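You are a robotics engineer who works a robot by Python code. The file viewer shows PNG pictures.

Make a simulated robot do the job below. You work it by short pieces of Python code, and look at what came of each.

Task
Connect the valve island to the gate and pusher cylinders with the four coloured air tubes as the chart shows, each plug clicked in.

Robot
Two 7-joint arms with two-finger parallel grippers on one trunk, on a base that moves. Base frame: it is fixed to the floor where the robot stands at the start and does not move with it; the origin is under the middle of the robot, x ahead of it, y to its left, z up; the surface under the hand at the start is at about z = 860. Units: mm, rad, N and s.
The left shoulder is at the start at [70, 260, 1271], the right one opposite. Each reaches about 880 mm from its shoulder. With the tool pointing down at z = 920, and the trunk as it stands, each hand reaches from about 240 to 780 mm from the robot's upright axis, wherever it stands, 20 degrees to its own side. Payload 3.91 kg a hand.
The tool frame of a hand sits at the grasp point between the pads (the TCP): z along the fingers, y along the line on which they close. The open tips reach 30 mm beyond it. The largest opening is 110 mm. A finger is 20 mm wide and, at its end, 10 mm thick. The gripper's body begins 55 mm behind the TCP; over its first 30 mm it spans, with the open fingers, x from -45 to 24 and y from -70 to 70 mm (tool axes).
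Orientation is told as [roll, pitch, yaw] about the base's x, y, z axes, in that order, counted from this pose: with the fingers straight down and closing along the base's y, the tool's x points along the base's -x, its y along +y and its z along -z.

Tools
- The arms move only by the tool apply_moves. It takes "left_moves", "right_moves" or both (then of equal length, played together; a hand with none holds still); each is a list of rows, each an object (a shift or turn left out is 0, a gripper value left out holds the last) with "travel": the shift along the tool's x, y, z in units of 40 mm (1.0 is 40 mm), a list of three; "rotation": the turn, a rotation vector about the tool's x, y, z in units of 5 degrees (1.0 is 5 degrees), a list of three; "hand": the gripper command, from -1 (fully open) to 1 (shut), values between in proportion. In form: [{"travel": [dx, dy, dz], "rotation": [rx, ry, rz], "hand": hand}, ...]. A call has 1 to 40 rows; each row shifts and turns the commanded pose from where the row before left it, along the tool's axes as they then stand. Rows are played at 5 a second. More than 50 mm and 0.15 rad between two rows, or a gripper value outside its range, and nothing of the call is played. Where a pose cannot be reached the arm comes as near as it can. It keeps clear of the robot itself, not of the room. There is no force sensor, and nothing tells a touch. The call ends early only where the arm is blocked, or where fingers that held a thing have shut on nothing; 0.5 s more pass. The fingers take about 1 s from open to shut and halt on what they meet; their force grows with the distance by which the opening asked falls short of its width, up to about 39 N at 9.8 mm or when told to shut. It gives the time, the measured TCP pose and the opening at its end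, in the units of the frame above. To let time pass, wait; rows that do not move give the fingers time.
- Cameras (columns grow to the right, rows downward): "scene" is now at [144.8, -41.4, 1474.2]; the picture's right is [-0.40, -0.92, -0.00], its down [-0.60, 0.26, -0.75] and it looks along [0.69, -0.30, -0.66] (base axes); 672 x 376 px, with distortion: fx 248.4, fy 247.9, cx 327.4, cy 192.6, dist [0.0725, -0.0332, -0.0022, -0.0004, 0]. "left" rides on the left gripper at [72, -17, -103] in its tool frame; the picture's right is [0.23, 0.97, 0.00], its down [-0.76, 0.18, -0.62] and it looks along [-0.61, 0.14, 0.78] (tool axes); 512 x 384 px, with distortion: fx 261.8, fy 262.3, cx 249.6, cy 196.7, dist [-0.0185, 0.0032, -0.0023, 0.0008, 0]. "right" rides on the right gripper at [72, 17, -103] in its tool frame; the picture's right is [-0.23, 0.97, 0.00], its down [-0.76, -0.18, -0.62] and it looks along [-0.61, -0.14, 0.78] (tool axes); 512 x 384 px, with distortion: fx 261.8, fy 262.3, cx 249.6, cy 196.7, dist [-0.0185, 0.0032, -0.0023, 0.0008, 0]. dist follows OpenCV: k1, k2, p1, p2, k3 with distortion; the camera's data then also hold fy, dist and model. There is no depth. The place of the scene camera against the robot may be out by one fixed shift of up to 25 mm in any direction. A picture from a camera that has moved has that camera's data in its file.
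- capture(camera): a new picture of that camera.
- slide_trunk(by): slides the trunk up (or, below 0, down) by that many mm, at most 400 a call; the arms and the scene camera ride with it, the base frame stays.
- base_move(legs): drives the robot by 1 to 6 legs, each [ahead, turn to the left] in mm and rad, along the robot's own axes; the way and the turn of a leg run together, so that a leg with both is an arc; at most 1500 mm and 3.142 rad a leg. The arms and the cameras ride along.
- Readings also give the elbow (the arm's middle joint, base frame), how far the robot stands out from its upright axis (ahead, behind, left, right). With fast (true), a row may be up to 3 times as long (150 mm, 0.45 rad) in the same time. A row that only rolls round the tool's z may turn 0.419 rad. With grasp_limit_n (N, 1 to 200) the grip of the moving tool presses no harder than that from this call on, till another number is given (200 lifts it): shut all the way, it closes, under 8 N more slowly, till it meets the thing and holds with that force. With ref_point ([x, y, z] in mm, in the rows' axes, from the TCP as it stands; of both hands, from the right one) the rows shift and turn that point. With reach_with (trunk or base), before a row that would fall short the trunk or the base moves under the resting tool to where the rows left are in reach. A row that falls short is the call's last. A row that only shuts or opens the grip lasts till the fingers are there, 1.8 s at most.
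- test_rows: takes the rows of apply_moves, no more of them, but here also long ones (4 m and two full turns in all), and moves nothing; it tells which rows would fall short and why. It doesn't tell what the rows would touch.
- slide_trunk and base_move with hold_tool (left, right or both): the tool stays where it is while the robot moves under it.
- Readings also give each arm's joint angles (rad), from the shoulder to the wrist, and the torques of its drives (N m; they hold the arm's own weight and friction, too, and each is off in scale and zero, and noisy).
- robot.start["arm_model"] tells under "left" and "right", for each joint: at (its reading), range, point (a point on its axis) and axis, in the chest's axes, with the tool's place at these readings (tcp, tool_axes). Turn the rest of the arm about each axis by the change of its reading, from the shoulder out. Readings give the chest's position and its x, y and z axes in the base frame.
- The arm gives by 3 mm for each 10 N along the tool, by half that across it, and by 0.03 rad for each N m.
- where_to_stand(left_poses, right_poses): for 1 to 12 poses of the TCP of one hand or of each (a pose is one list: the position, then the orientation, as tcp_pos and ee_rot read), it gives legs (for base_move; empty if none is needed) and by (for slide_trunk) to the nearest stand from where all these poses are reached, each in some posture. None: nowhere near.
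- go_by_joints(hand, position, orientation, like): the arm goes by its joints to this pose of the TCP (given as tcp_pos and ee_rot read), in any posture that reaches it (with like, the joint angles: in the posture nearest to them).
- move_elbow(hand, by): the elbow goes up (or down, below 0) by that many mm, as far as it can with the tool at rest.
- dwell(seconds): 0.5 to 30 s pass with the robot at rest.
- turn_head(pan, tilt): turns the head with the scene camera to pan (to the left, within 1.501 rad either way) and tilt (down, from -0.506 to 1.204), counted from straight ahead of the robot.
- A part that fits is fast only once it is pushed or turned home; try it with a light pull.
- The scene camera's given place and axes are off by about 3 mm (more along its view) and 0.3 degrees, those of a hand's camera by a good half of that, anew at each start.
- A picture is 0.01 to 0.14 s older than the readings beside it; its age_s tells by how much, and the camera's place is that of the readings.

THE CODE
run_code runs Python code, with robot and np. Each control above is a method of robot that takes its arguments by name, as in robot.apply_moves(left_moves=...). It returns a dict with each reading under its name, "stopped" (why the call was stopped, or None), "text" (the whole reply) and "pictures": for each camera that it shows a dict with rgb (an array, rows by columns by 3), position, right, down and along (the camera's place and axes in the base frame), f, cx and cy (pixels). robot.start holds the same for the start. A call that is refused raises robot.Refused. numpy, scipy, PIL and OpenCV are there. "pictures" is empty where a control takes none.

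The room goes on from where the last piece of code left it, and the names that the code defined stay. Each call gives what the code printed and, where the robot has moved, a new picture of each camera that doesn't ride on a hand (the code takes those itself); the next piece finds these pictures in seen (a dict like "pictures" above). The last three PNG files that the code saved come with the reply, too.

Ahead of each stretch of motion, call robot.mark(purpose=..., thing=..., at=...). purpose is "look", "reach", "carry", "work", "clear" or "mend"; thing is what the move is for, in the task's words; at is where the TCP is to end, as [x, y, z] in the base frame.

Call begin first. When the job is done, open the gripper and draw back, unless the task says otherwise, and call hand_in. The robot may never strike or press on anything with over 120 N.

Request:
begin()

```text
The code runs in /workdir/runs/start0.
time: 0.0
left_tcp_pos: [453.5, 66.1, 1268.4]
left_ee_rot: [0.0, -0.001, 0.0]
left_grip_width: 109.6
left_joint angles: [2.545, 0.11, -2.107, 1.799, -0.939, 0.853, -3.011]
left_joint torques: [15.78, 2.96, 5.07, -4.55, 0.06, 0.12, -0.09]
left_elbow: [296.2, 277.3, 1575.7]
right_tcp_pos: [498.0, -391.8, 1210.7]
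right_ee_rot: [0.0, 0.0, -0.001]
right_grip_width: 110.1
right_joint angles: [-0.56, 2.519, 0.525, 1.792, -1.096, 0.674, 2.48]
right_joint torques: [17.56, 5.95, 5.75, -5.38, 0.0, 0.03, 0.14]
right_elbow: [259.7, -468.8, 1524.5]
trunk travel left (down, up): [-781.0, 159.0]
robot x, y, heading: [1.4, -3.1, -0.002]
stands out: [551.0, 284.0, 346.0, 551.0]
chest position: [0.7, -0.7, 1271.4]
chest axes: [[1.0, 0.0, -0.0002], [0.0, 1.0, 0.0001], [0.0002, -0.0001, 1.0]]
head pan, tilt: [-0.41, 0.716]
at 0 s; pictures: scene
```

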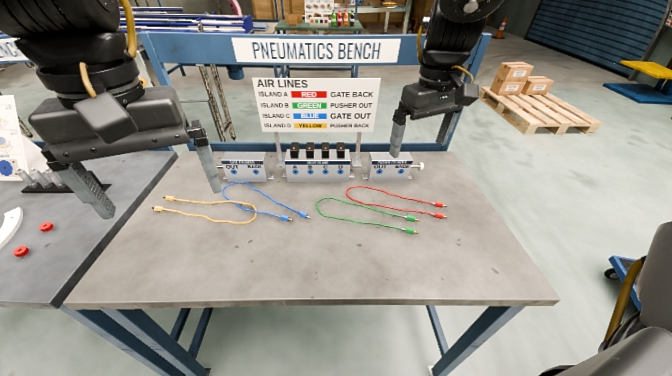

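```python
from PIL import Image
import cv2
print(robot.start.keys())
print(robot.start['text'])
print(robot.start['arm_model'])
P={}
for c in ['scene','left','right']:
    r=robot.capture(camera=c)
    P[c]=r['pictures'][c]
    print({k:v for k,v in P[c].items() if k!='rgb'})
im=Image.fromarray(P['scene']['rgb']).crop((130,60,480,260)).resize((1750,1000),Image.LANCZOS); im.save('s.png')
Image.fromarray(P['left']['rgb']).resize((1024,768),Image.LANCZOS).save('l.png')
Image.fromarray(P['right']['rgb']).resize((1024,768),Image.LANCZOS).save('r.png')
```

```text
dict_keys(['stopped', 'text', 'time', 'left_tcp_pos', 'left_ee_rot', 'left_grip_width', 'left_joint angles', 'left_joint torques', 'left_elbow', 'right_tcp_pos', 'right_ee_rot', 'right_grip_width', 'right_joint angles', 'right_joint torques', 'right_elbow', 'trunk travel left (down, up)', 'robot x, y, heading', 'stands out', 'chest position', 'chest axes', 'head pan, tilt', 'pictures', 'arm_model'])
time: 0.0
left_tcp_pos: [453.5, 66.1, 1268.4]
left_ee_rot: [0.0, -0.001, 0.0]
left_grip_width: 109.6
left_joint angles: [2.545, 0.11, -2.107, 1.799, -0.939, 0.853, -3.011]
left_joint torques: [15.78, 2.96, 5.07, -4.55, 0.06, 0.12, -0.09]
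left_elbow: [296.2, 277.3, 1575.7]
right_tcp_pos: [498.0, -391.8, 1210.7]
right_ee_rot: [0.0, 0.0, -0.001]
right_grip_width: 110.1
right_joint angles: [-0.56, 2.519, 0.525, 1.792, -1.096, 0.674, 2.48]
right_joint torques: [17.56, 5.95, 5.75, -5.38, 0.0, 0.03, 0.14]
right_elbow: [259.7, -468.8, 1524.5]
trunk travel left (down, up): [-781.0, 159.0]
robot x, y, heading: [1.4, -3.1, -0.002]
stands out: [551.0, 284.0, 346.0, 551.0]
chest position: [0.7, -0.7, 1271.4]
chest axes: [[1.0, 0.0, -0.0002], [0.0, 1.0, 0.0001], [0.0002, -0.0001, 1.0]]
head pan, tilt: [-0.41, 0.716]
{'left': {'at': [2.54452, 0.11065, -2.10591, 1.79891, -0.93829, 0.85382, -3.00999], 'range': [[-1.15192, 2.96706], [-0.40143, 2.56563], [-2.56563, 2.56563], [0.03491, 2.51327], [-1.46608, 1.46608], [-2.00713, 2.00713], [-3.00197, 3.00197]], 'point': [[69.8, 188.0, 0.1], [69.8, 260.3, 0.0], [133.2, 272.9, 93.4], [295.9, 275.6, 304.6], [394.2, 73.9, 237.9], [452.1, 66.3, 186.9], [452.1, 66.3, 131.9]], 'axis': [[0.0, -1.0, 0.0001], [-0.8271, 0.0001, 0.5621], [-0.5586, -0.1105, -0.822], [0.6798, 0.5068, -0.5301], [-0.6516, 0.0858, -0.7537], [0.1305, 0.9914, 0.0], [0.0001, 0.0, 1.0]], 'slides': [False, False, False, False, False, False, False], 'tcp': [452.1, 66.3, -3.1], 'tool_axes': [[-1.0, -0.0008, 0.0001], [-0.0008, 1.0, 0.0], [-0.0001, 0.0, -1.0]]}, 'right': {'at': [-0.56008, 2.51781, 0.52552, 1.79245, -1.09572, 0.67387, 2.47941], 'range': [[-1.15192, 2.96706], [-0.40143, 2.56563], [-2.56563, 2.56563], [0.03491, 2.51327], [-1.46608, 1.46608], [-2.00713, 2.00713], [-3.00197, 3.00197]], 'point': [[69.8, -187.6, 0.1], [69.8, -260.0, 0.1], [118.7, -326.3, 78.2], [260.5, -468.3, 253.8], [458.8, -361.2, 190.3], [496.9, -391.0, 129.7], [497.0, -391.0, 74.7]], 'axis': [[0.0, -1.0, 0.0001], [-0.8473, 0.0001, 0.5312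], [0.4311, -0.584, 0.6878], [-0.1566, 0.7022, 0.6945], [0.616, -0.4802, 0.6245], [0.6149, 0.7886, -0.0001], [0.0005, -0.0005, -1.0]], 'slides': [False, False, False, False, False, False, False], 'tcp': [497.0, -391.1, -60.3], 'tool_axes': [[-1.0, 0.0001, -0.0005], [0.0001, 1.0, -0.0005], [0.0005, -0.0005, -1.0]]}}
{'position': array([ 144.8,  -41.4, 1474.2]), 'right': array([-3.990e-01, -9.169e-01, -1.000e-04]), 'down': array([-0.6019,  0.262 , -0.7544]), 'along': array([ 0.6917, -0.301 , -0.6564]), 'f': 248.4, 'cx': 327.4, 'cy': 192.6, 'fy': 247.9, 'dist': array([ 0.0725, -0.0332, -0.0022, -0.0004,  0.    ]), 'model': 'radial', 'age_s': 0.046}
{'position': array([ 379.7,   48.7, 1370.6]), 'right': array([-0.2289,  0.9735,  0.003 ]), 'down': array([0.7626, 0.1774, 0.6221]), 'along': array([ 0.605 ,  0.1448, -0.7829]), 'f': 261.8, 'cx': 249.6, 'cy': 196.7, 'fy': 262.3, 'dist': array([-0.0185,  0.0032, -0.0023,  0.0008,  0.    ]), 'model': 'radial', 'age_s': 0.025}
{'position': array([ 426. , -375.2, 1316.6]), 'right': array([ 0.226 ,  0.9741, -0.0017]), 'down': array([ 0.7627, -0.1759,  0.6224]), 'along': array([ 0.606 , -0.1421, -0.7826]), 'f': 261.8, 'cx': 249.6, 'cy': 196.7, 'fy': 262.3, 'dist': array([-0.0185,  0.0032, -0.0023,  0.0008,  0.    ]), 'model': 'radial', 'age_s': 0.023}
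at 0 s; pictures: s.png, l.png, r.png
```

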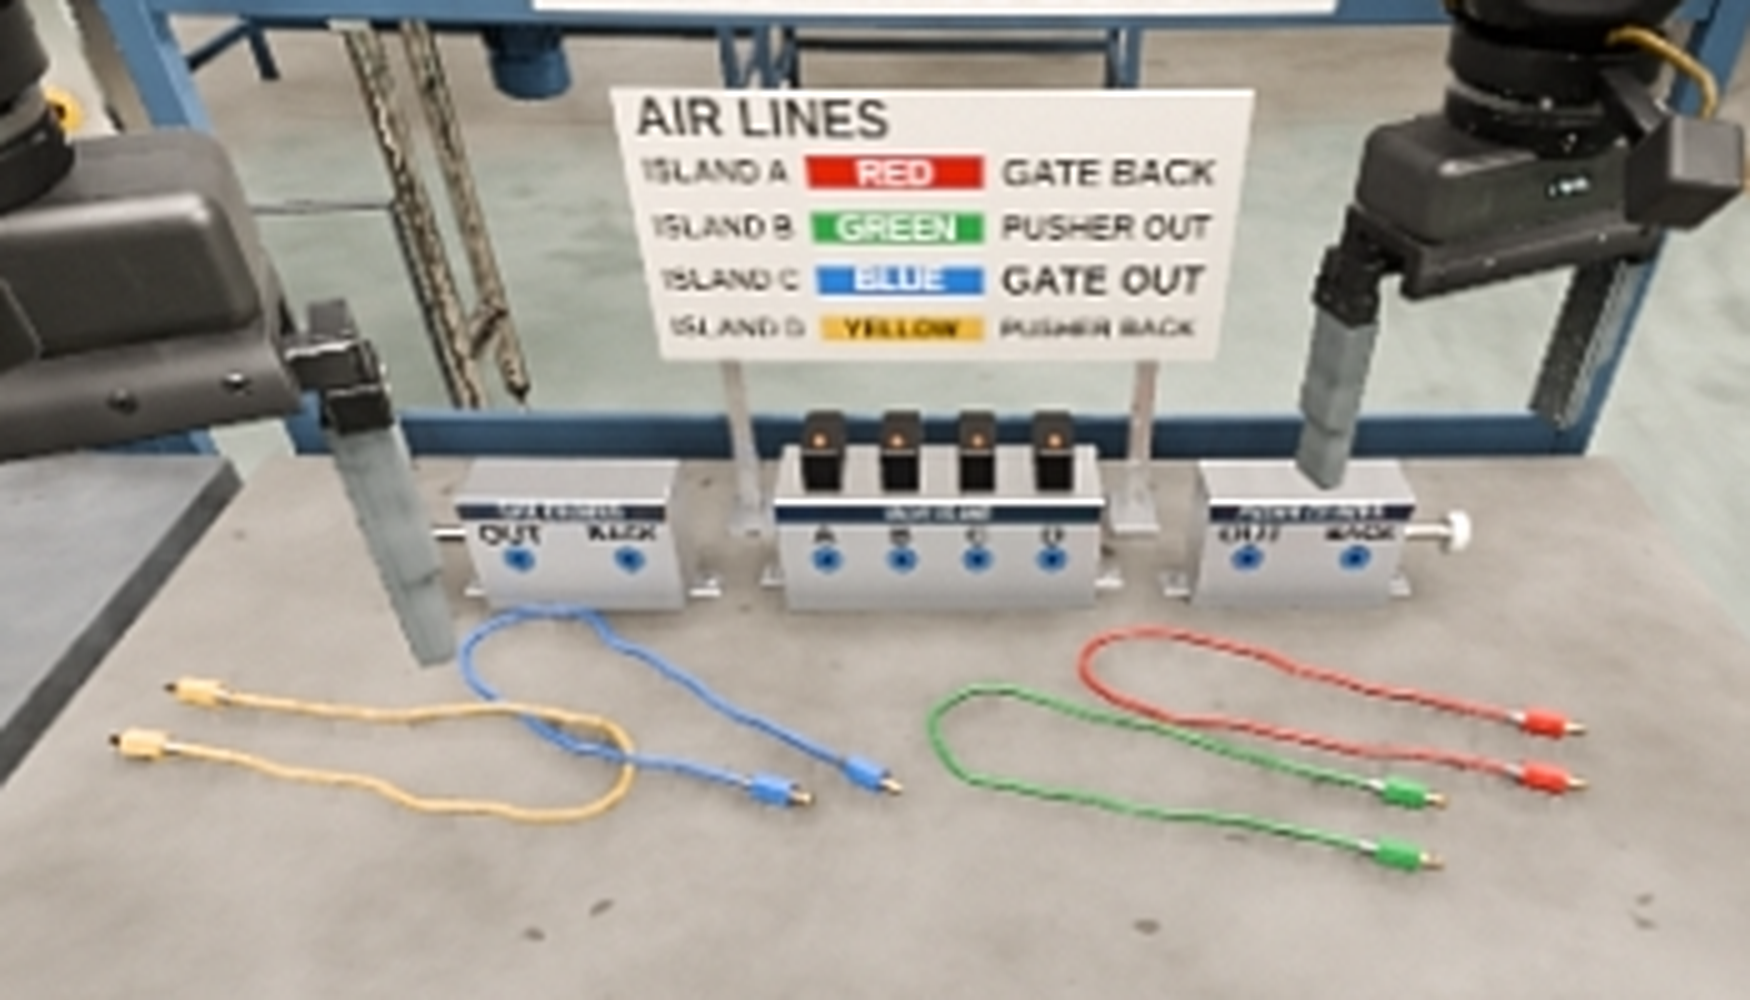

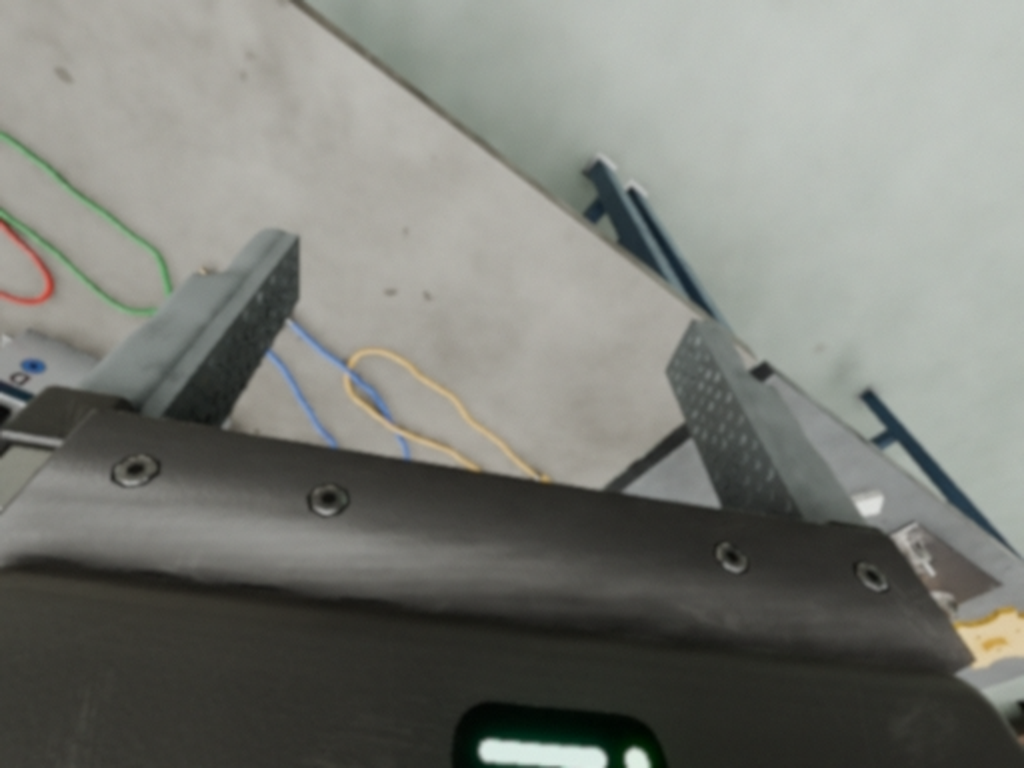

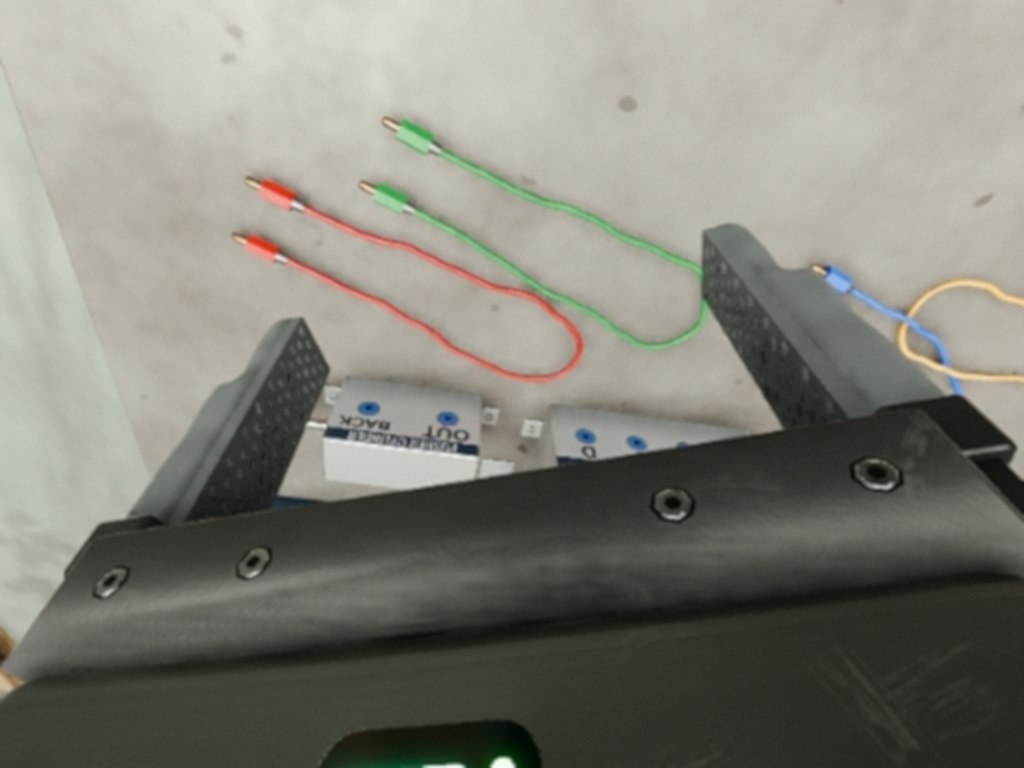

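```python
from scipy.spatial.transform import Rotation as Rot
from scipy.optimize import least_squares
np.set_printoptions(precision=2,suppress=True,linewidth=160)
def Km(p): return np.array([[p['f'],0,p['cx']],[0,p.get('fy',p['f']),p['cy']],[0,0,1.]])
def Rc(p):
    M=np.array([p['right'],p['down'],p['along']]).T
    u,s,v=np.linalg.svd(M); return u@v
def ray(p,uv):
    n=cv2.undistortPointsIter(np.array([[uv]],float),Km(p),np.array(p['dist'],float),None,None,(3,100,1e-9))[0,0]
    d=Rc(p)@np.array([n[0],n[1],1]); return np.array(p['position'],float),d/np.linalg.norm(d)
def onz(p,uv,z):
    o,d=ray(p,uv); return o+d*(z-o[2])/d[2]
def proj(p,X):
    X=np.atleast_2d(X).astype(float); Xc=(X-p['position'])@Rc(p)
    return cv2.projectPoints(Xc,np.zeros(3),np.zeros(3),Km(p),np.array(p['dist'],float))[0][:,0]
def tri(obs):
    A=np.zeros((3,3));b=np.zeros(3)
    rs=[ray(p,uv) for p,uv in obs]
    for o,d in rs:
        M=np.eye(3)-np.outer(d,d);A+=M;b+=M@o
    X=np.linalg.solve(A,b)
    return X,[float(np.linalg.norm(np.cross(X-o,d))) for o,d in rs]
from PIL import ImageDraw
def crop(p,box,s,name,marks=None,grid=10):
    x0,y0,x1,y1=box
    im=Image.fromarray(p['rgb']).crop(box).resize(((x1-x0)*s,(y1-y0)*s),Image.BICUBIC)
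    d=ImageDraw.Draw(im)
    if grid:
        for x in range((x0//grid+1)*grid,x1,grid):
            X=(x-x0+.5)*s; d.line([X,0,X,8],fill=(255,0,255)); d.text((X+2,8),str(x),fill=(255,0,255))
        for y in range((y0//grid+1)*grid,y1,grid):
            Y=(y-y0+.5)*s; d.line([0,Y,8,Y],fill=(255,0,255)); d.text((10,Y-5),str(y),fill=(255,0,255))
    if marks is not None:
        for u,v in marks:
            X=(u-x0+.5)*s;Y=(v-y0+.5)*s; d.line([X-4,Y,X+4,Y],fill=(255,0,255));d.line([X,Y-4,X,Y+4],fill=(255,0,255))
    im.save(name)
crop(P['scene'],(210,135,430,195),8,'s.png')
crop(P['right'],(105,50,365,250),6,'r.png')
crop(P['scene'],(140,170,460,250),6,'s2.png')
S=P['scene']
for n,uv in dict(FL=(61,305),FR=(559,300),BR=(452,151),BL=(180,152)).items(): print(n,onz(S,uv,860))
```

```text
FL [666.59 432.02 860.  ]
FR [ 195.21 -682.5   860.  ]
BR [ 829.82 -959.74  860.  ]
BL [1312.05  175.09  860.  ]
at 0 s; pictures: s.png, r.png, s2.png
```

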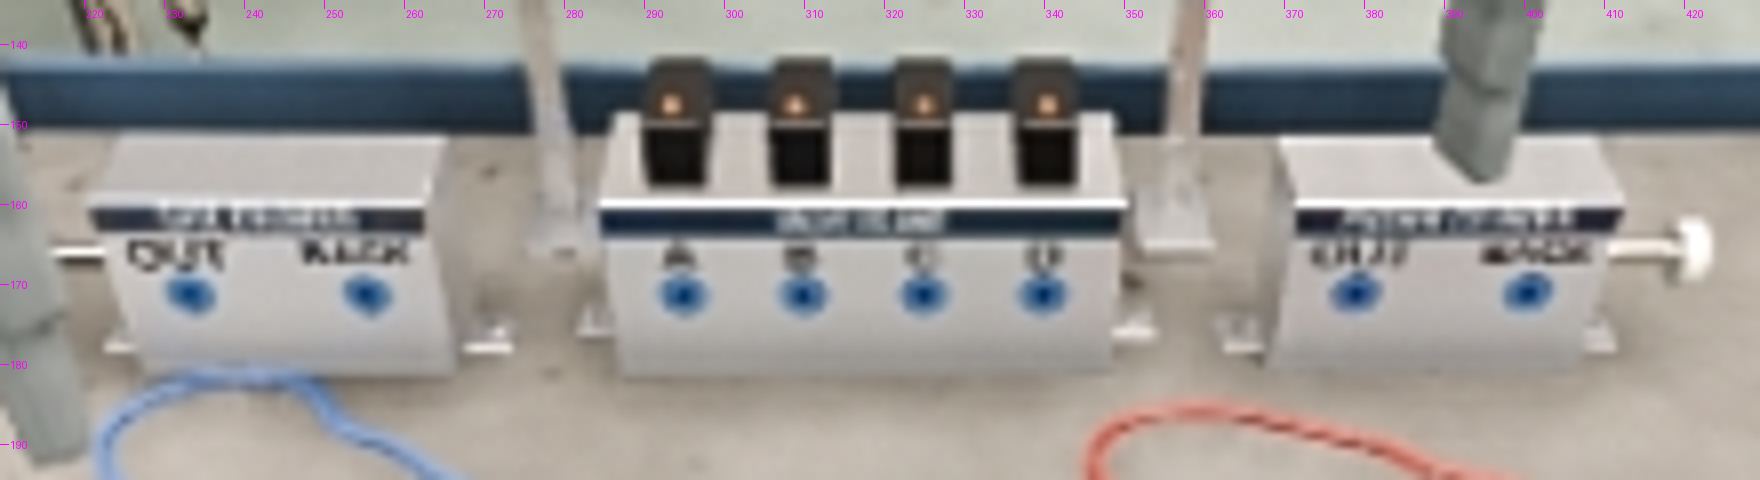

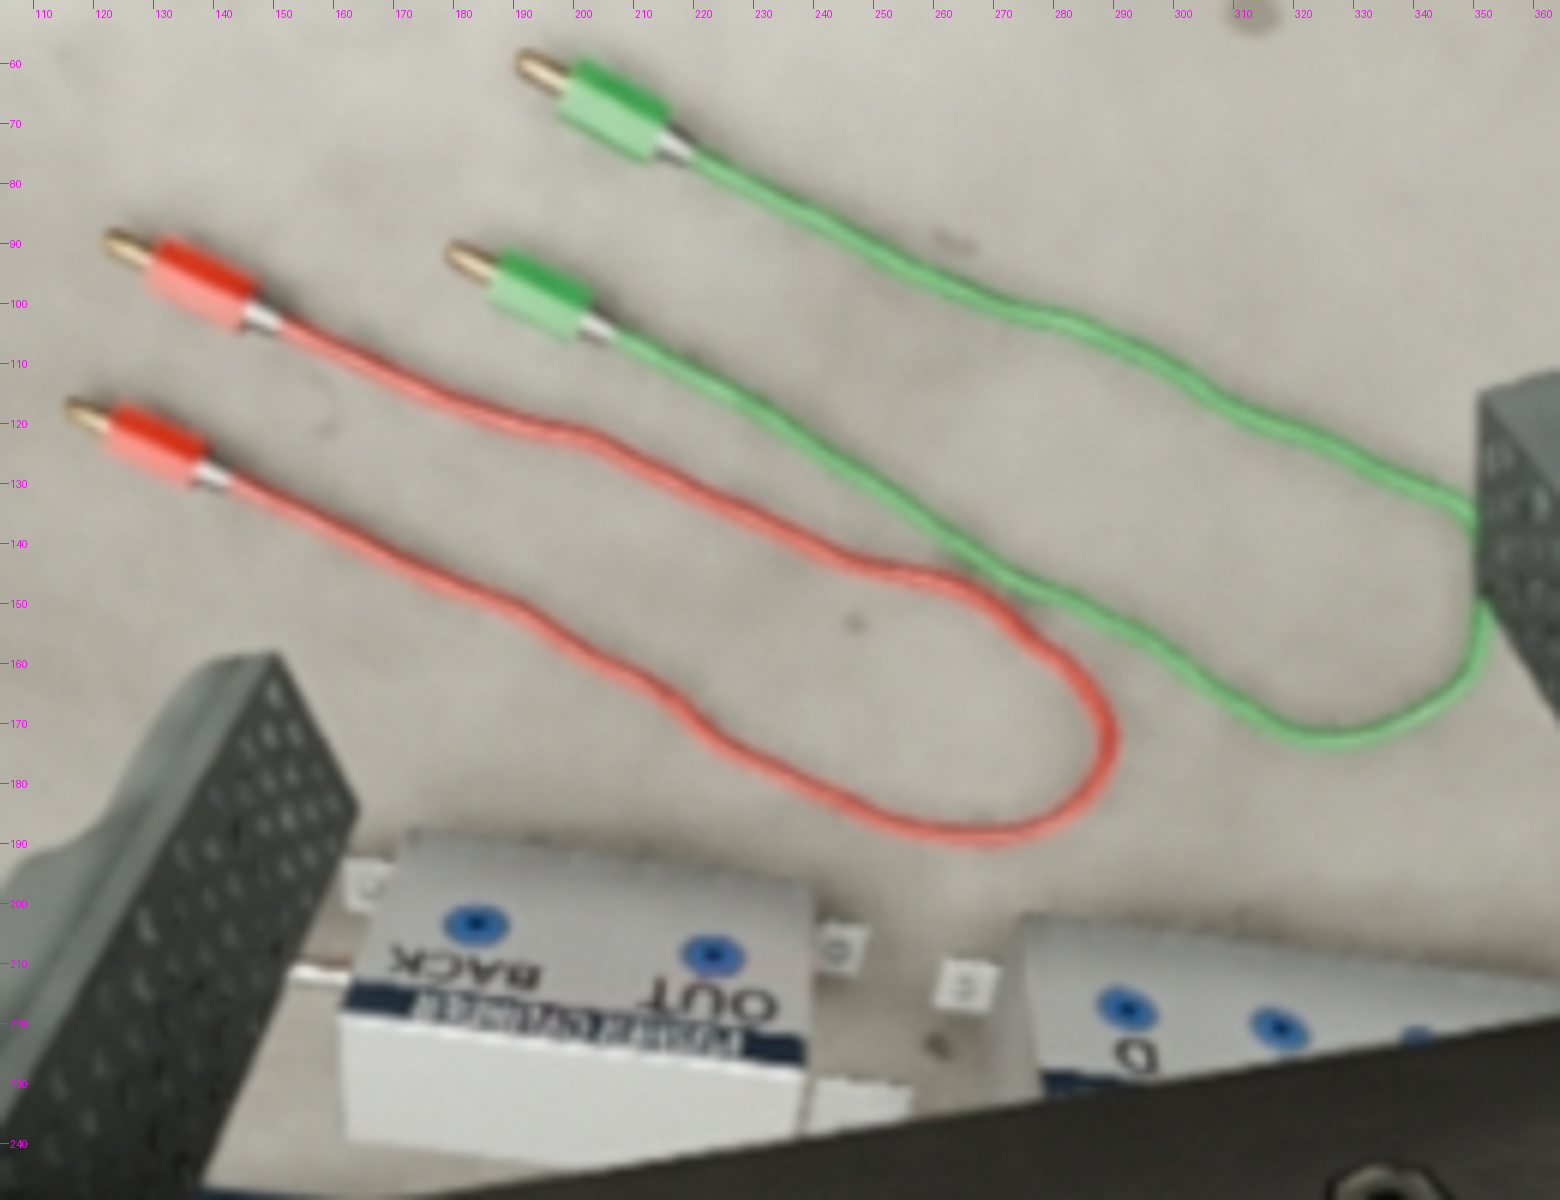

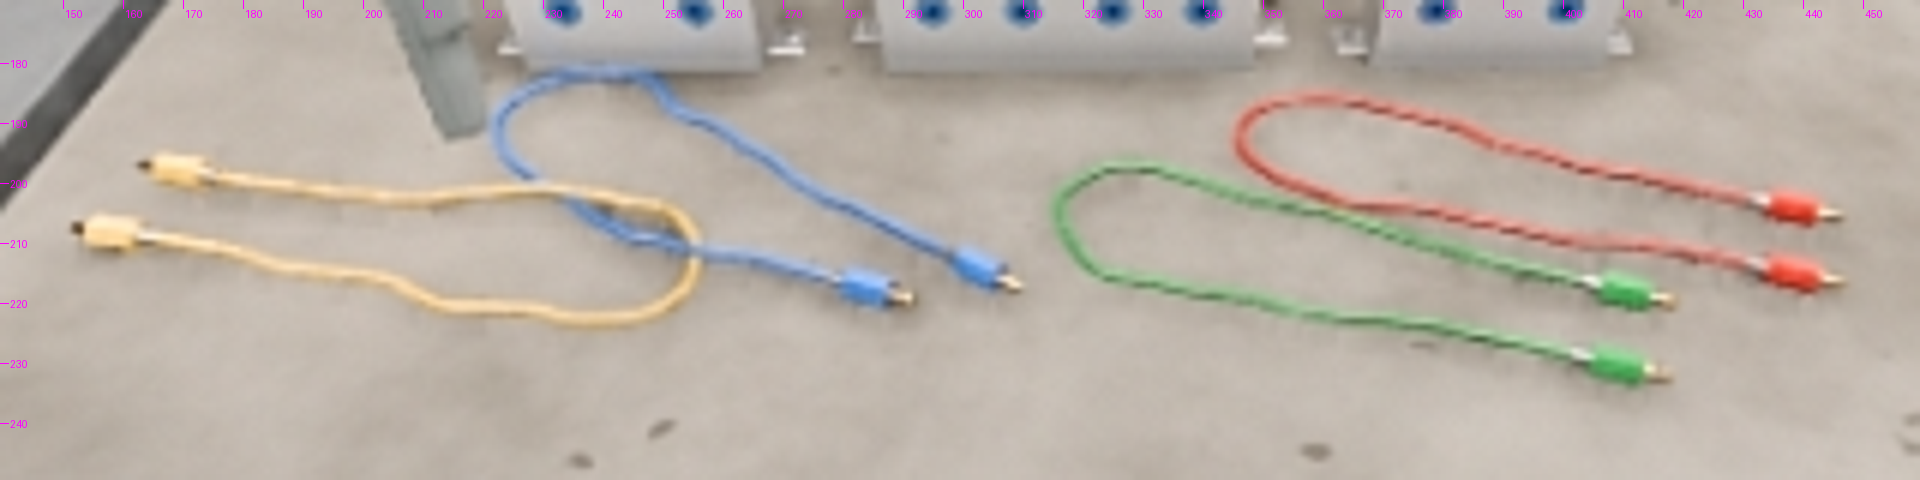

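```python
S,L,Rr=P['scene'],P['left'],P['right']
def c1(X,Y,x0,y0,s): return (X/s+x0-.5,Y/s+y0-.5)
sp=dict(GO=(190,295),GB=(367,296),A=(683,295),B=(803,295),C=(924,295),D=(1043,295),PO=(1355,293),PB=(1528,292))
sp={k:c1(*v,210,135,8) for k,v in sp.items()}
rp=dict(PB=(476,925),PO=(712,956),D=(1127,1008),C=(1280,1028))
rp={k:c1(*v,105,50,6) for k,v in rp.items()}
for k in rp: print(k,tri([(S,sp[k]),(Rr,rp[k])]))
print('D LR',tri([(L,(16,183)),(Rr,rp['D'])]))
spl=dict(r1=(1792,208),r2=(1792,274),g1=(1625,292),g2=(1618,365),b1=(979,268),b2=(866,289),y1=(177,171),y2=(110,233))
spl={k:c1(*v,140,170,6) for k,v in spl.items()}
rpl=dict(r1=(156,445),r2=(202,283),g1=(541,296),g2=(614,110))
rpl={k:c1(*v,105,50,6) for k,v in rpl.items()}
for k in rpl: print(k,tri([(S,spl[k]),(Rr,rpl[k])]),onz(Rr,rpl[k],868),onz(S,spl[k],868))
stip=dict(r1=(1842,216),r2=(1843,281),g1=(1675,302),g2=(1670,376),b1=(1022,287),b2=(913,298),y1=(140,165),y2=(74,228))
for k in spl:
    a=onz(S,spl[k],868);b=onz(S,c1(*stip[k],140,170,6),868);print(k,a,b,np.degrees(np.arctan2(*(b-a)[1::-1])),np.linalg.norm(b-a))
print('spot',tri([(S,c1(1315,452,140,170,6)),(Rr,(313.3,51.5)),(L,(31.5,36.5))]), tri([(Rr,(313.3,51.5)),(L,(31.5,36.5))]))
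for k in sp: print(k,onz(S,sp[k],910))
for uv in [(147,378),(457,378),(622,378),(1112,376),(1268,374),(1580,374)]: print(onz(S,c1(*uv,210,135,8),860))
for uv in [(410,828),(810,880),(1024,915)]: print(onz(Rr,c1(*uv,105,50,6),860))
```

```text
PB (array([ 694.01, -559.64,  956.31]), [0.01410508600154526, 0.014105086001867417])
PO (array([ 728.25, -495.55,  950.51]), [1.5665602325940629, 1.5665602325938852])
D (array([ 789.06, -372.64,  942.72]), [3.37684304394755, 3.376843043947626])
C (array([ 811.86, -324.26,  941.01]), [3.7942733463649603, 3.794273346364935])
D LR (array([ 817.47, -373.48,  908.18]), [0.17264738283179423, 0.17264738283197237])
r1 (array([ 549.03, -609.98,  904.03]), [3.112604308624898, 3.1126043086247583]) [ 562.07 -627.93  868.  ] [ 572.53 -648.64  868.  ]
r2 (array([ 512.63, -578.49,  899.97]), [3.29974807239349, 3.299748072393553]) [ 521.72 -591.42  868.  ] [ 530.96 -611.28  868.  ]
g1 (array([ 536.42, -492.3 ,  899.77]), [2.5301181504211687, 2.5301181504211607]) [ 546.99 -499.56  868.  ] [ 555.93 -518.83  868.  ]
g2 (array([ 498.67, -459.6 ,  897.53]), [2.427614135022348, 2.427614135022327]) [ 505.81 -463.91  868.  ] [ 514.79 -482.6   868.  ]
r1 [ 572.53 -648.64  868.  ] [ 556.04 -669.8   868.  ] -127.9179365412552 26.820570403536372
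r2 [ 530.96 -611.28  868.  ] [ 515.9  -632.78  868.  ] -125.01197518024959 26.254057993947306
g1 [ 555.93 -518.83  868.  ] [ 539.2  -538.87  868.  ] -129.85179623738986 26.104872742892365
g2 [ 514.79 -482.6   868.  ] [ 498.24 -502.47  868.  ] -129.793750541808 25.86445070588732
b1 [ 714.96 -198.4   868.  ] [ 691.55 -215.44  868.  ] -143.9551005554028 28.95666782251939
b2 [ 724.7  -135.86  868.  ] [ 707.78 -157.6   868.  ] -127.88292581176349 27.54790362074982
y1 [979.68 207.12 868.  ] [993.91 226.67 868.  ] 53.95135410870134 24.181156916593423
y2 [936.7  238.87 868.  ] [949.03 257.08 868.  ] 55.898633069341095 21.988624239764594
spot (array([ 522.24, -299.63,  868.79]), [9.427312642973762, 2.0065261197000845, 8.187419520082004]) (array([ 523.02, -296.77,  858.4 ]), [0.29934422827116514, 0.29934422827112367])
GO [994.01 -21.67 910.  ]
GB [960.86 -97.61 910.  ]
A [ 902.69 -235.4   910.  ]
B [ 879.96 -288.05  910.  ]
C [ 856.89 -341.21  910.  ]
D [ 834.11 -393.49  910.  ]
PO [ 775.59 -530.67  910.  ]
PB [ 743.1  -605.99  910.  ]
[1006.71    8.83  860.  ]
[ 947.49 -129.14  860.  ]
[ 915.43 -203.49  860.  ]
[ 820.24 -426.6   860.  ]
[ 790.68 -498.08  860.  ]
[ 729.04 -638.14  860.  ]
[ 717.33 -614.96  860.  ]
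[ 773.01 -479.62  860.  ]
[ 807.47 -405.11  860.  ]
at 0 s; pictures: none, as the robot has not moved
```

```python
# scene camera shift
pairs=[(sp[k],rp[k],None) for k in rp]+[(spl[k],rpl[k],867) for k in rpl]+[(c1(1315,452,140,170,6),(313.3,51.5),859)]
def shifted(p,s):
    q=dict(p);q['position']=np.array(p['position'])+s;return q
def f(x):
    r=[]
    for a,b,z in pairs:
        X=onz(Rr,b,x[3] if z is None else z); r+=list(proj(shifted(S,x[:3]),X)[0]-a)
    return r+[x[2]*0.02]
o=least_squares(f,[0,0,0,909]);print(o.x,np.abs(o.fun).max())
SH=o.x[:3];S0=shifted(S,SH)
pp={k:onz(S0,sp[k],o.x[3]) for k in sp}
d=pp['GO']-pp['PB'];TH=np.arctan2(d[1],d[0])-np.pi/2;print(TH)
RB=Rot.from_euler('z',TH).as_matrix()
toB=lambda X:np.asarray(X)@RB
frB=lambda X:np.asarray(X)@RB.T
for k in pp: print(k,toB(pp[k]))
for k in spl: print(k,toB(onz(S0,spl[k],867)))
for n,uv in dict(FL=(61,305),FR=(559,300),BR=(452,151),BL=(180,152)).items(): print(n,toB(onz(S0,uv,859)))
def onu(p,uv,u):
    o,d=ray(p,uv);o=toB(o);d=toB(d);return o+d*(u-o[0])/d[0]
uf=toB(onz(S0,c1(860,377,210,135,8),859))[0];print('face',uf)
print('top',onu(S0,c1(860,206,210,135,8),uf))
zt=onu(S0,c1(860,206,210,135,8),uf)[2]
a=toB(onz(S0,c1(922,186,210,135,8),zt));print('sol',a,onu(S0,c1(922,124,210,135,8),a[0]))
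a=toB(onz(S0,c1(1175,225,210,135,8),862));print('chart',a,onu(S0,(320,132),a[0]),onu(S0,(320,78),a[0]))
tube=[(1755,201),(1620,175),(1490,143),(1450,122),(1320,97),(1260,110),(1241,140),(1265,175),(1340,203),(1420,210),(1570,243),(1650,247),(1750,266)]
T=np.array([toB(onz(S0,c1(*t,140,170,6),862)) for t in tube]);print('len',np.linalg.norm(np.diff(T,axis=0),axis=1).sum())
for u in [885,950,1000,1050,1100,1200]:
    X=frB([u,-100,930])
    r=robot.where_to_stand(right_poses=[[*X,0,0,TH+np.pi]]);print(u,r['text'])
```

```text
[ -3.81  11.8  -10.04 912.79] 0.31840809092767586
-0.4056051346861784
GO [896.18 373.61 912.79]
GB [895.69 292.63 912.79]
A [896.6  146.47 912.79]
B [896.48  90.43 912.79]
C [896.27  33.79 912.79]
D [895.97 -21.93 912.79]
PO [ 896.32 -167.69  912.79]
PB [ 896.18 -247.84  912.79]
r1 [ 764.42 -354.97  867.  ]
r2 [ 712.28 -337.3   867.  ]
g1 [ 698.95 -243.92  867.  ]
g2 [ 647.63 -227.11  867.  ]
b1 [718.34 107.94 867.  ]
b2 [702.85 168.33 867.  ]
y1 [800.34 577.89 867.  ]
y2 [749.09 589.93 867.  ]
FL [429.58 659.9  859.  ]
FR [ 436.11 -532.39  859.  ]
BR [1118.43 -536.67  859.  ]
BL [1113.82  678.22  859.  ]
face 902.3485565958086
top [902.35  62.62 958.4 ]
sol [918.74  34.46 958.4 ] [918.74  34.22 991.29]
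chart [1028.19  -99.76  862.  ] [1028.19   52.89 1005.09] [1028.19   48.78 1200.18]
len 646.5903368256686
885 legs: [[225.0, 0.0]]
by: 0.0
950 legs: [[300.0, 0.0]]
by: 0.0
1000 legs: [[0.0, -0.244], [309.2, 0.0], [0.0, 0.244]]
by: 0.0
1050 legs: [[0.0, -0.197], [382.4, 0.0], [0.0, 0.197]]
by: 0.0
1100 legs: [[0.0, -0.541], [437.3, 0.0], [0.0, 0.541]]
by: 0.0
1200 legs: [[0.0, -0.644], [375.0, 0.0], [0.0, 1.168]]
by: -100.0
at 0 s; pictures: scene
```

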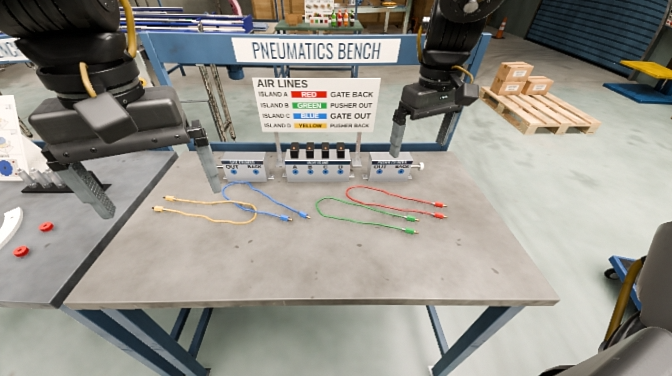

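```python
for u in [1250,1300,1400]:
    X=frB([u,-100,930])
    r=robot.where_to_stand(right_poses=[[*X,0,0,TH+np.pi]]);print(u,r['text'])
for u in [950,1000,1050,1100,1150]:
    r=robot.where_to_stand(right_poses=[[*frB([u,-200,930]),0,0,TH+np.pi]],left_poses=[[*frB([u,320,930]),0,0,TH+np.pi]]);print('both',u,r['text'])
AM=robot.start['arm_model']
def rodr(a,t):
    K=np.array([[0,-a[2],a[1]],[a[2],0,-a[0]],[-a[1],a[0],0]]);return np.eye(3)+np.sin(t)*K+(1-np.cos(t))*K@K
for h in AM:
    AM[h]['ax']=np.array(AM[h]['axis']);AM[h]['ax']/=np.linalg.norm(AM[h]['ax'],axis=1)[:,None];AM[h]['pt']=np.array(AM[h]['point'])
def fk(h,q):
    m=AM[h];R=np.eye(3);t=np.zeros(3);pts=[];axs=[]
    for i in range(7):
        pts.append(R@m['pt'][i]+t);axs.append(R@m['ax'][i])
        Ri=rodr(m['ax'][i],q[i]-m['at'][i]);t=t+R@(m['pt'][i]-Ri@m['pt'][i]);R=R@Ri
    return R@np.array(m['tcp'])+t,R@np.array(m['tool_axes']).T,np.array(pts),np.array(axs)
def ik(h,p,R,q0,n=60,center=0.0):
    rg=np.array(AM[h]['range']);q=np.array(q0,float)
    for it in range(n):
        pc,Rc_,pts,axs=fk(h,q)
        e=np.r_[(p-pc)/300,cv2.Rodrigues(R@Rc_.T)[0][:,0]]
        J=np.r_[np.cross(axs,pc-pts).T/300,axs.T]
        Ji=J.T@np.linalg.inv(J@J.T+1e-3*np.eye(6))
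        dq=Ji@e
        if center and it<n-10:
            s=(q-rg.mean(1))/(np.diff(rg)[:,0]/2); dq+=(np.eye(7)-Ji@J)@(-center*s**7)
        dq*=min(1,0.4/max(1e-9,np.abs(dq).max()))
        q=np.clip(q+dq,rg[:,0],rg[:,1])
        if not center and np.linalg.norm(e)<1e-4:break
    return q,np.linalg.norm(e),np.min(np.r_[q-rg[:,0],rg[:,1]-q])
for h in AM:
    p,R,pts,axs=fk(h,np.zeros(7));print(h,p,'\n',R,'\n',np.c_[pts,axs])
```

```text
1250 legs: [[0.0, -0.644], [375.0, 0.0], [0.0, 1.168]]
by: -100.0
1300 legs: None
by: None
1400 legs: [[0.0, -0.559], [1415.1, 0.0], [0.0, 0.559]]
by: -500.0
both 950 legs: [[0.0, -0.38], [403.9, 0.0], [0.0, 0.119]]
by: 0.0
both 1000 legs: [[0.0, -0.166], [456.2, 0.0], [0.0, -0.096]]
by: 0.0
both 1050 legs: [[0.0, -0.166], [456.2, 0.0], [0.0, -0.096]]
by: -100.0
both 1100 legs: [[0.0, -0.166], [456.2, 0.0], [0.0, -0.096]]
by: -100.0
both 1150 legs: None
by: None
left [  70.08  260.27 -877.76] 
 [[-1. -0.  0.]
 [-0.  1. -0.]
 [-0. -0. -1.]] 
 [[  69.8   188.      0.1     0.     -1.      0.  ]
 [  69.75  260.3     0.17    1.      0.      0.  ]
 [  69.83  260.34 -113.42   -0.      0.      1.  ]
 [ 100.96  260.29 -378.21   -0.     -1.      0.  ]
 [  69.94  260.31 -610.23    1.     -0.      0.  ]
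 [  70.02  260.28 -687.76   -0.     -1.      0.  ]
 [  70.03  260.28 -742.76   -0.      0.      1.  ]]
right [  69.82 -260.18 -877.88] 
 [[-1.  0.  0.]
 [ 0.  1. -0.]
 [-0. -0. -1.]] 
 [[  69.8  -187.6     0.1     0.     -1.      0.  ]
 [  69.8  -260.      0.1    -1.      0.     -0.  ]
 [  69.77 -260.01 -113.42    0.     -0.     -1.  ]
 [ 100.88 -260.06 -378.26   -0.     -1.      0.  ]
 [  69.84 -260.13 -610.34   -1.      0.     -0.  ]
 [  69.92 -260.06 -687.88   -0.     -1.      0.  ]
 [  69.88 -260.14 -742.88    0.     -0.     -1.  ]]
at 0 s; pictures: scene
```

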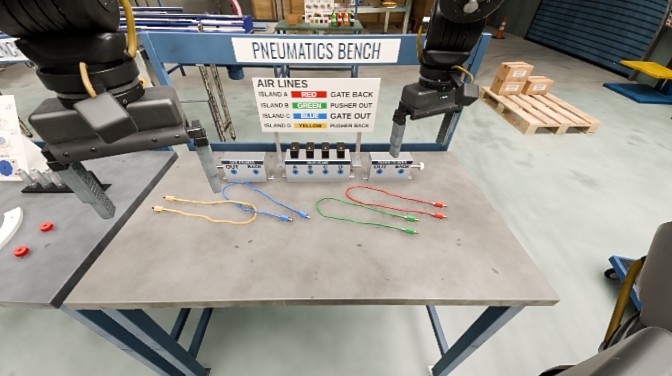

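```python
R0=np.diag([-1.,1,-1])
def eul2R(e): return Rot.from_euler('xyz',e).as_matrix()@R0
def R2eul(R): return Rot.from_matrix(R@R0.T).as_euler('xyz')
TILT=np.radians(40)
def Rtool(phi,t=None):
    t=TILT if t is None else t
    d=np.array([np.cos(phi),np.sin(phi),0]);up=np.array([0,0,1.])
    z=np.sin(t)*d-np.cos(t)*up;x=np.cos(t)*d+np.sin(t)*up
    return np.array([x,np.cross(z,x),z]).T
PL={k:onz(S0,spl[k],867) for k in spl}
PH=dict(r1=-128,r2=-125,g1=-130,g2=-130,b1=-144,b2=-128,y1=54,y2=56)
jobs=[('right','g1','B'),('right','g2','PO'),('left','b1','GO'),('left','b2','C'),('right','r2','A'),('right','r1','GB'),('left','y2','D'),('left','y1','PB')]
def evalstand(L_,hd,cz,t,verbose=True):
    b=np.array([L_*np.sin(hd)/hd,L_*(1-np.cos(hd))/hd,cz]);Rb=Rot.from_euler('z',hd).as_matrix()
    out=[]
    for h,k,po in jobs:
        for nm,X,ph in [(k,PL[k],np.radians(PH[k])),(po,pp[po]-frB([16,0,0]),TH)]:
            R=Rtool(ph,t);p=X-R[:,2]*20
            q0=[1.0,0.5,0,1.5,0,-0.8,0]
            q,e,m=ik(h,Rb.T@(p-b),Rb.T@R,q0,n=80,center=.1)
            el=fk(h,q)[2][3]
            if verbose: print(h,nm,Rb.T@(p-b),q,round(e,4),round(m,2),el)
            out.append((h,nm,Rb.T@(p-b),Rb.T@R))
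    return out
out=evalstand(370,-0.55,1190,TILT)
st=robot.start
def pose(st,h): return np.array(st[h+'_tcp_pos'],float),eul2R(st[h+'_ee_rot'])
def row(p0,Ra,p1,Rb,hand=None):
    r=dict(travel=list(map(float,Ra.T@(p1-p0)/40)),rotation=list(map(float,np.degrees(Rot.from_matrix(Ra.T@Rb).as_rotvec())/5)))
    if hand is not None:r['hand']=float(hand)
    return r
for i in range(0,16,2):
    h=out[i][0];p,R=pose(st,h);rows=[]
    way=[(out[j][2]+[0,0,1271],out[j][3]) for j in (i,i+1)]
    if out[i][1][0]=='y': way=[(np.array([450,300,1100.]),Rtool(-0.9))]+way
    for p1,R1 in way: rows.append(row(p,R,p1,R1));p,R=p1,R1
    print(out[i][1],robot.test_rows(**{h+'_moves':rows})['text'])
```

```text
right g1 [ 377.04 -227.3  -307.68] [ 0.27 -0.4  -0.16  2.4  -1.01 -2.01 -0.93] 1.3743 0.0 [ 191.15 -107.54 -325.71]
right B [ 493.96  115.12 -261.88] [ 1.8  -0.38 -1.98  1.68 -1.3  -0.5   0.38] 0.0 0.02 [404.48 -93.08  65.33]
right g2 [ 323.84 -218.06 -307.68] [ 0.06 -0.4  -0.16  2.49 -1.18 -2.01 -0.93] 1.24 0.0 [ 120.67 -107.62 -343.86]
right PO [ 530.94 -140.33 -261.88] [ 1.77  0.36 -2.04  2.18 -1.18 -0.76  0.07] 0.0 0.28 [ 429.58 -365.62   59.54]
left b1 [ 348.63  122.85 -307.68] [ 0.57  0.47 -0.84  2.41  1.47 -2.01  1.11] 1.0654 0.0 [ 275.9   410.66 -280.98]
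left GO [ 452.92  395.31 -261.88] [ 1.59  1.2  -1.8   2.43 -1.23 -0.83 -0.31] 0.0 0.08 [233.71 602.69  -3.97]
left b2 [ 321.14  181.28 -307.68] [ 0.38  0.59 -0.74  2.51  1.47 -2.01  1.23] 0.8642 0.0 [ 212.96  454.72 -292.81]
left C [ 501.9    59.04 -261.88] [ 1.94 -0.18 -2.21  2.07 -1.29 -0.49  0.83] 0.0 0.18 [420.02 168.66 114.23]
right r2 [ 402.56 -317.68 -307.68] [ 0.32 -0.16  0.01  2.33 -0.89 -2.01 -1.11] 1.0417 0.0 [ 216.61 -198.27 -344.51]
right A [ 486.01  170.6  -261.88] [ 1.67 -0.4  -1.84  1.45 -1.43 -0.55  0.25] 0.1585 0.0 [405.5  -84.58  25.79]
right r1 [ 457.37 -327.71 -307.68] [ 0.52  0.32 -0.5   2.05 -0.16 -2.01 -1.11] 0.8071 0.0 [ 273.15 -364.23 -303.06]
right GB [ 464.08  315.11 -261.88] [ 0.86 -0.4  -1.24  1.13 -0.09 -1.69 -1.86] 0.5877 0.0 [ 331.02  -85.15 -212.77]
left y2 [ 304.22  579.53 -307.68] [-1.07  2.36  0.07  2.3  -1.15 -0.62  1.32] 0.0 0.08 [320.35 526.49 102.81]
left D [ 509.62    3.86 -261.88] [ 1.91 -0.27 -2.15  1.9  -1.3  -0.42  0.76] 0.0 0.13 [412.29 133.19 103.19]
left y1 [ 356.22  575.01 -307.68] [-1.08  2.39  0.16  2.18 -1.14 -0.52  1.2 ] 0.0 0.07 [330.62 515.39 105.39]
left PB [ 542.34 -219.67 -261.88] [ 0.93 -0.4  -1.12  1.11 -0.16 -1.74 -1.7 ] 0.244 0.0 [ 348.04   86.73 -191.07]
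g1 right hand would fall short: row 1, 2 (row 1: joint 2, 5 at its end (1 is at the shoulder); short by 193.0 mm and 0.942 rad; another posture of the arm reaches the last pose; with reach_with the robot looks for a place from which the rows are in reach)
g2 right hand would fall short: row 1, 2 (row 1: joint 2, 5 at its end (1 is at the shoulder); short by 199.0 mm and 0.89 rad; another posture of the arm reaches the last pose; with reach_with the robot looks for a place from which the rows are in reach)
b1 every row is in reach
b2 every row is in reach
r2 right hand would fall short: row 1, 2 (row 1: joint 2, 5 at its end (1 is at the shoulder); short by 141.0 mm and 0.838 rad; another posture of the arm reaches the last pose; with reach_with the robot looks for a place from which the rows are in reach)
r1 right hand would fall short: row 1, 2 (row 1: joint 2, 5 at its end (1 is at the shoulder); short by 147.0 mm and 0.908 rad; no clear posture reaches the last pose from here; it does with the tool turned by [0.401, 0.052, 0.332] rad about the base axes; with reach_with the robot looks for a place from which the rows are in reach)
y2 left hand would fall short: row 2, 3 (row 2: joint 3, 4 at its end (1 is at the shoulder); short by 275.0 mm and 1.937 rad; another posture of the arm reaches the last pose; with reach_with the robot looks for a place from which the rows are in reach)
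y1 left hand would fall short: row 2, 3 (row 2: joint 3, 4 at its end (1 is at the shoulder); short by 234.0 mm and 1.745 rad; no clear posture reaches the last pose from here; it does with the tool turned by [-0.227, -0.401, -0.244] rad about the base axes; with reach_with the robot looks for a place from which the rows are in reach)
at 0 s; pictures: scene
```

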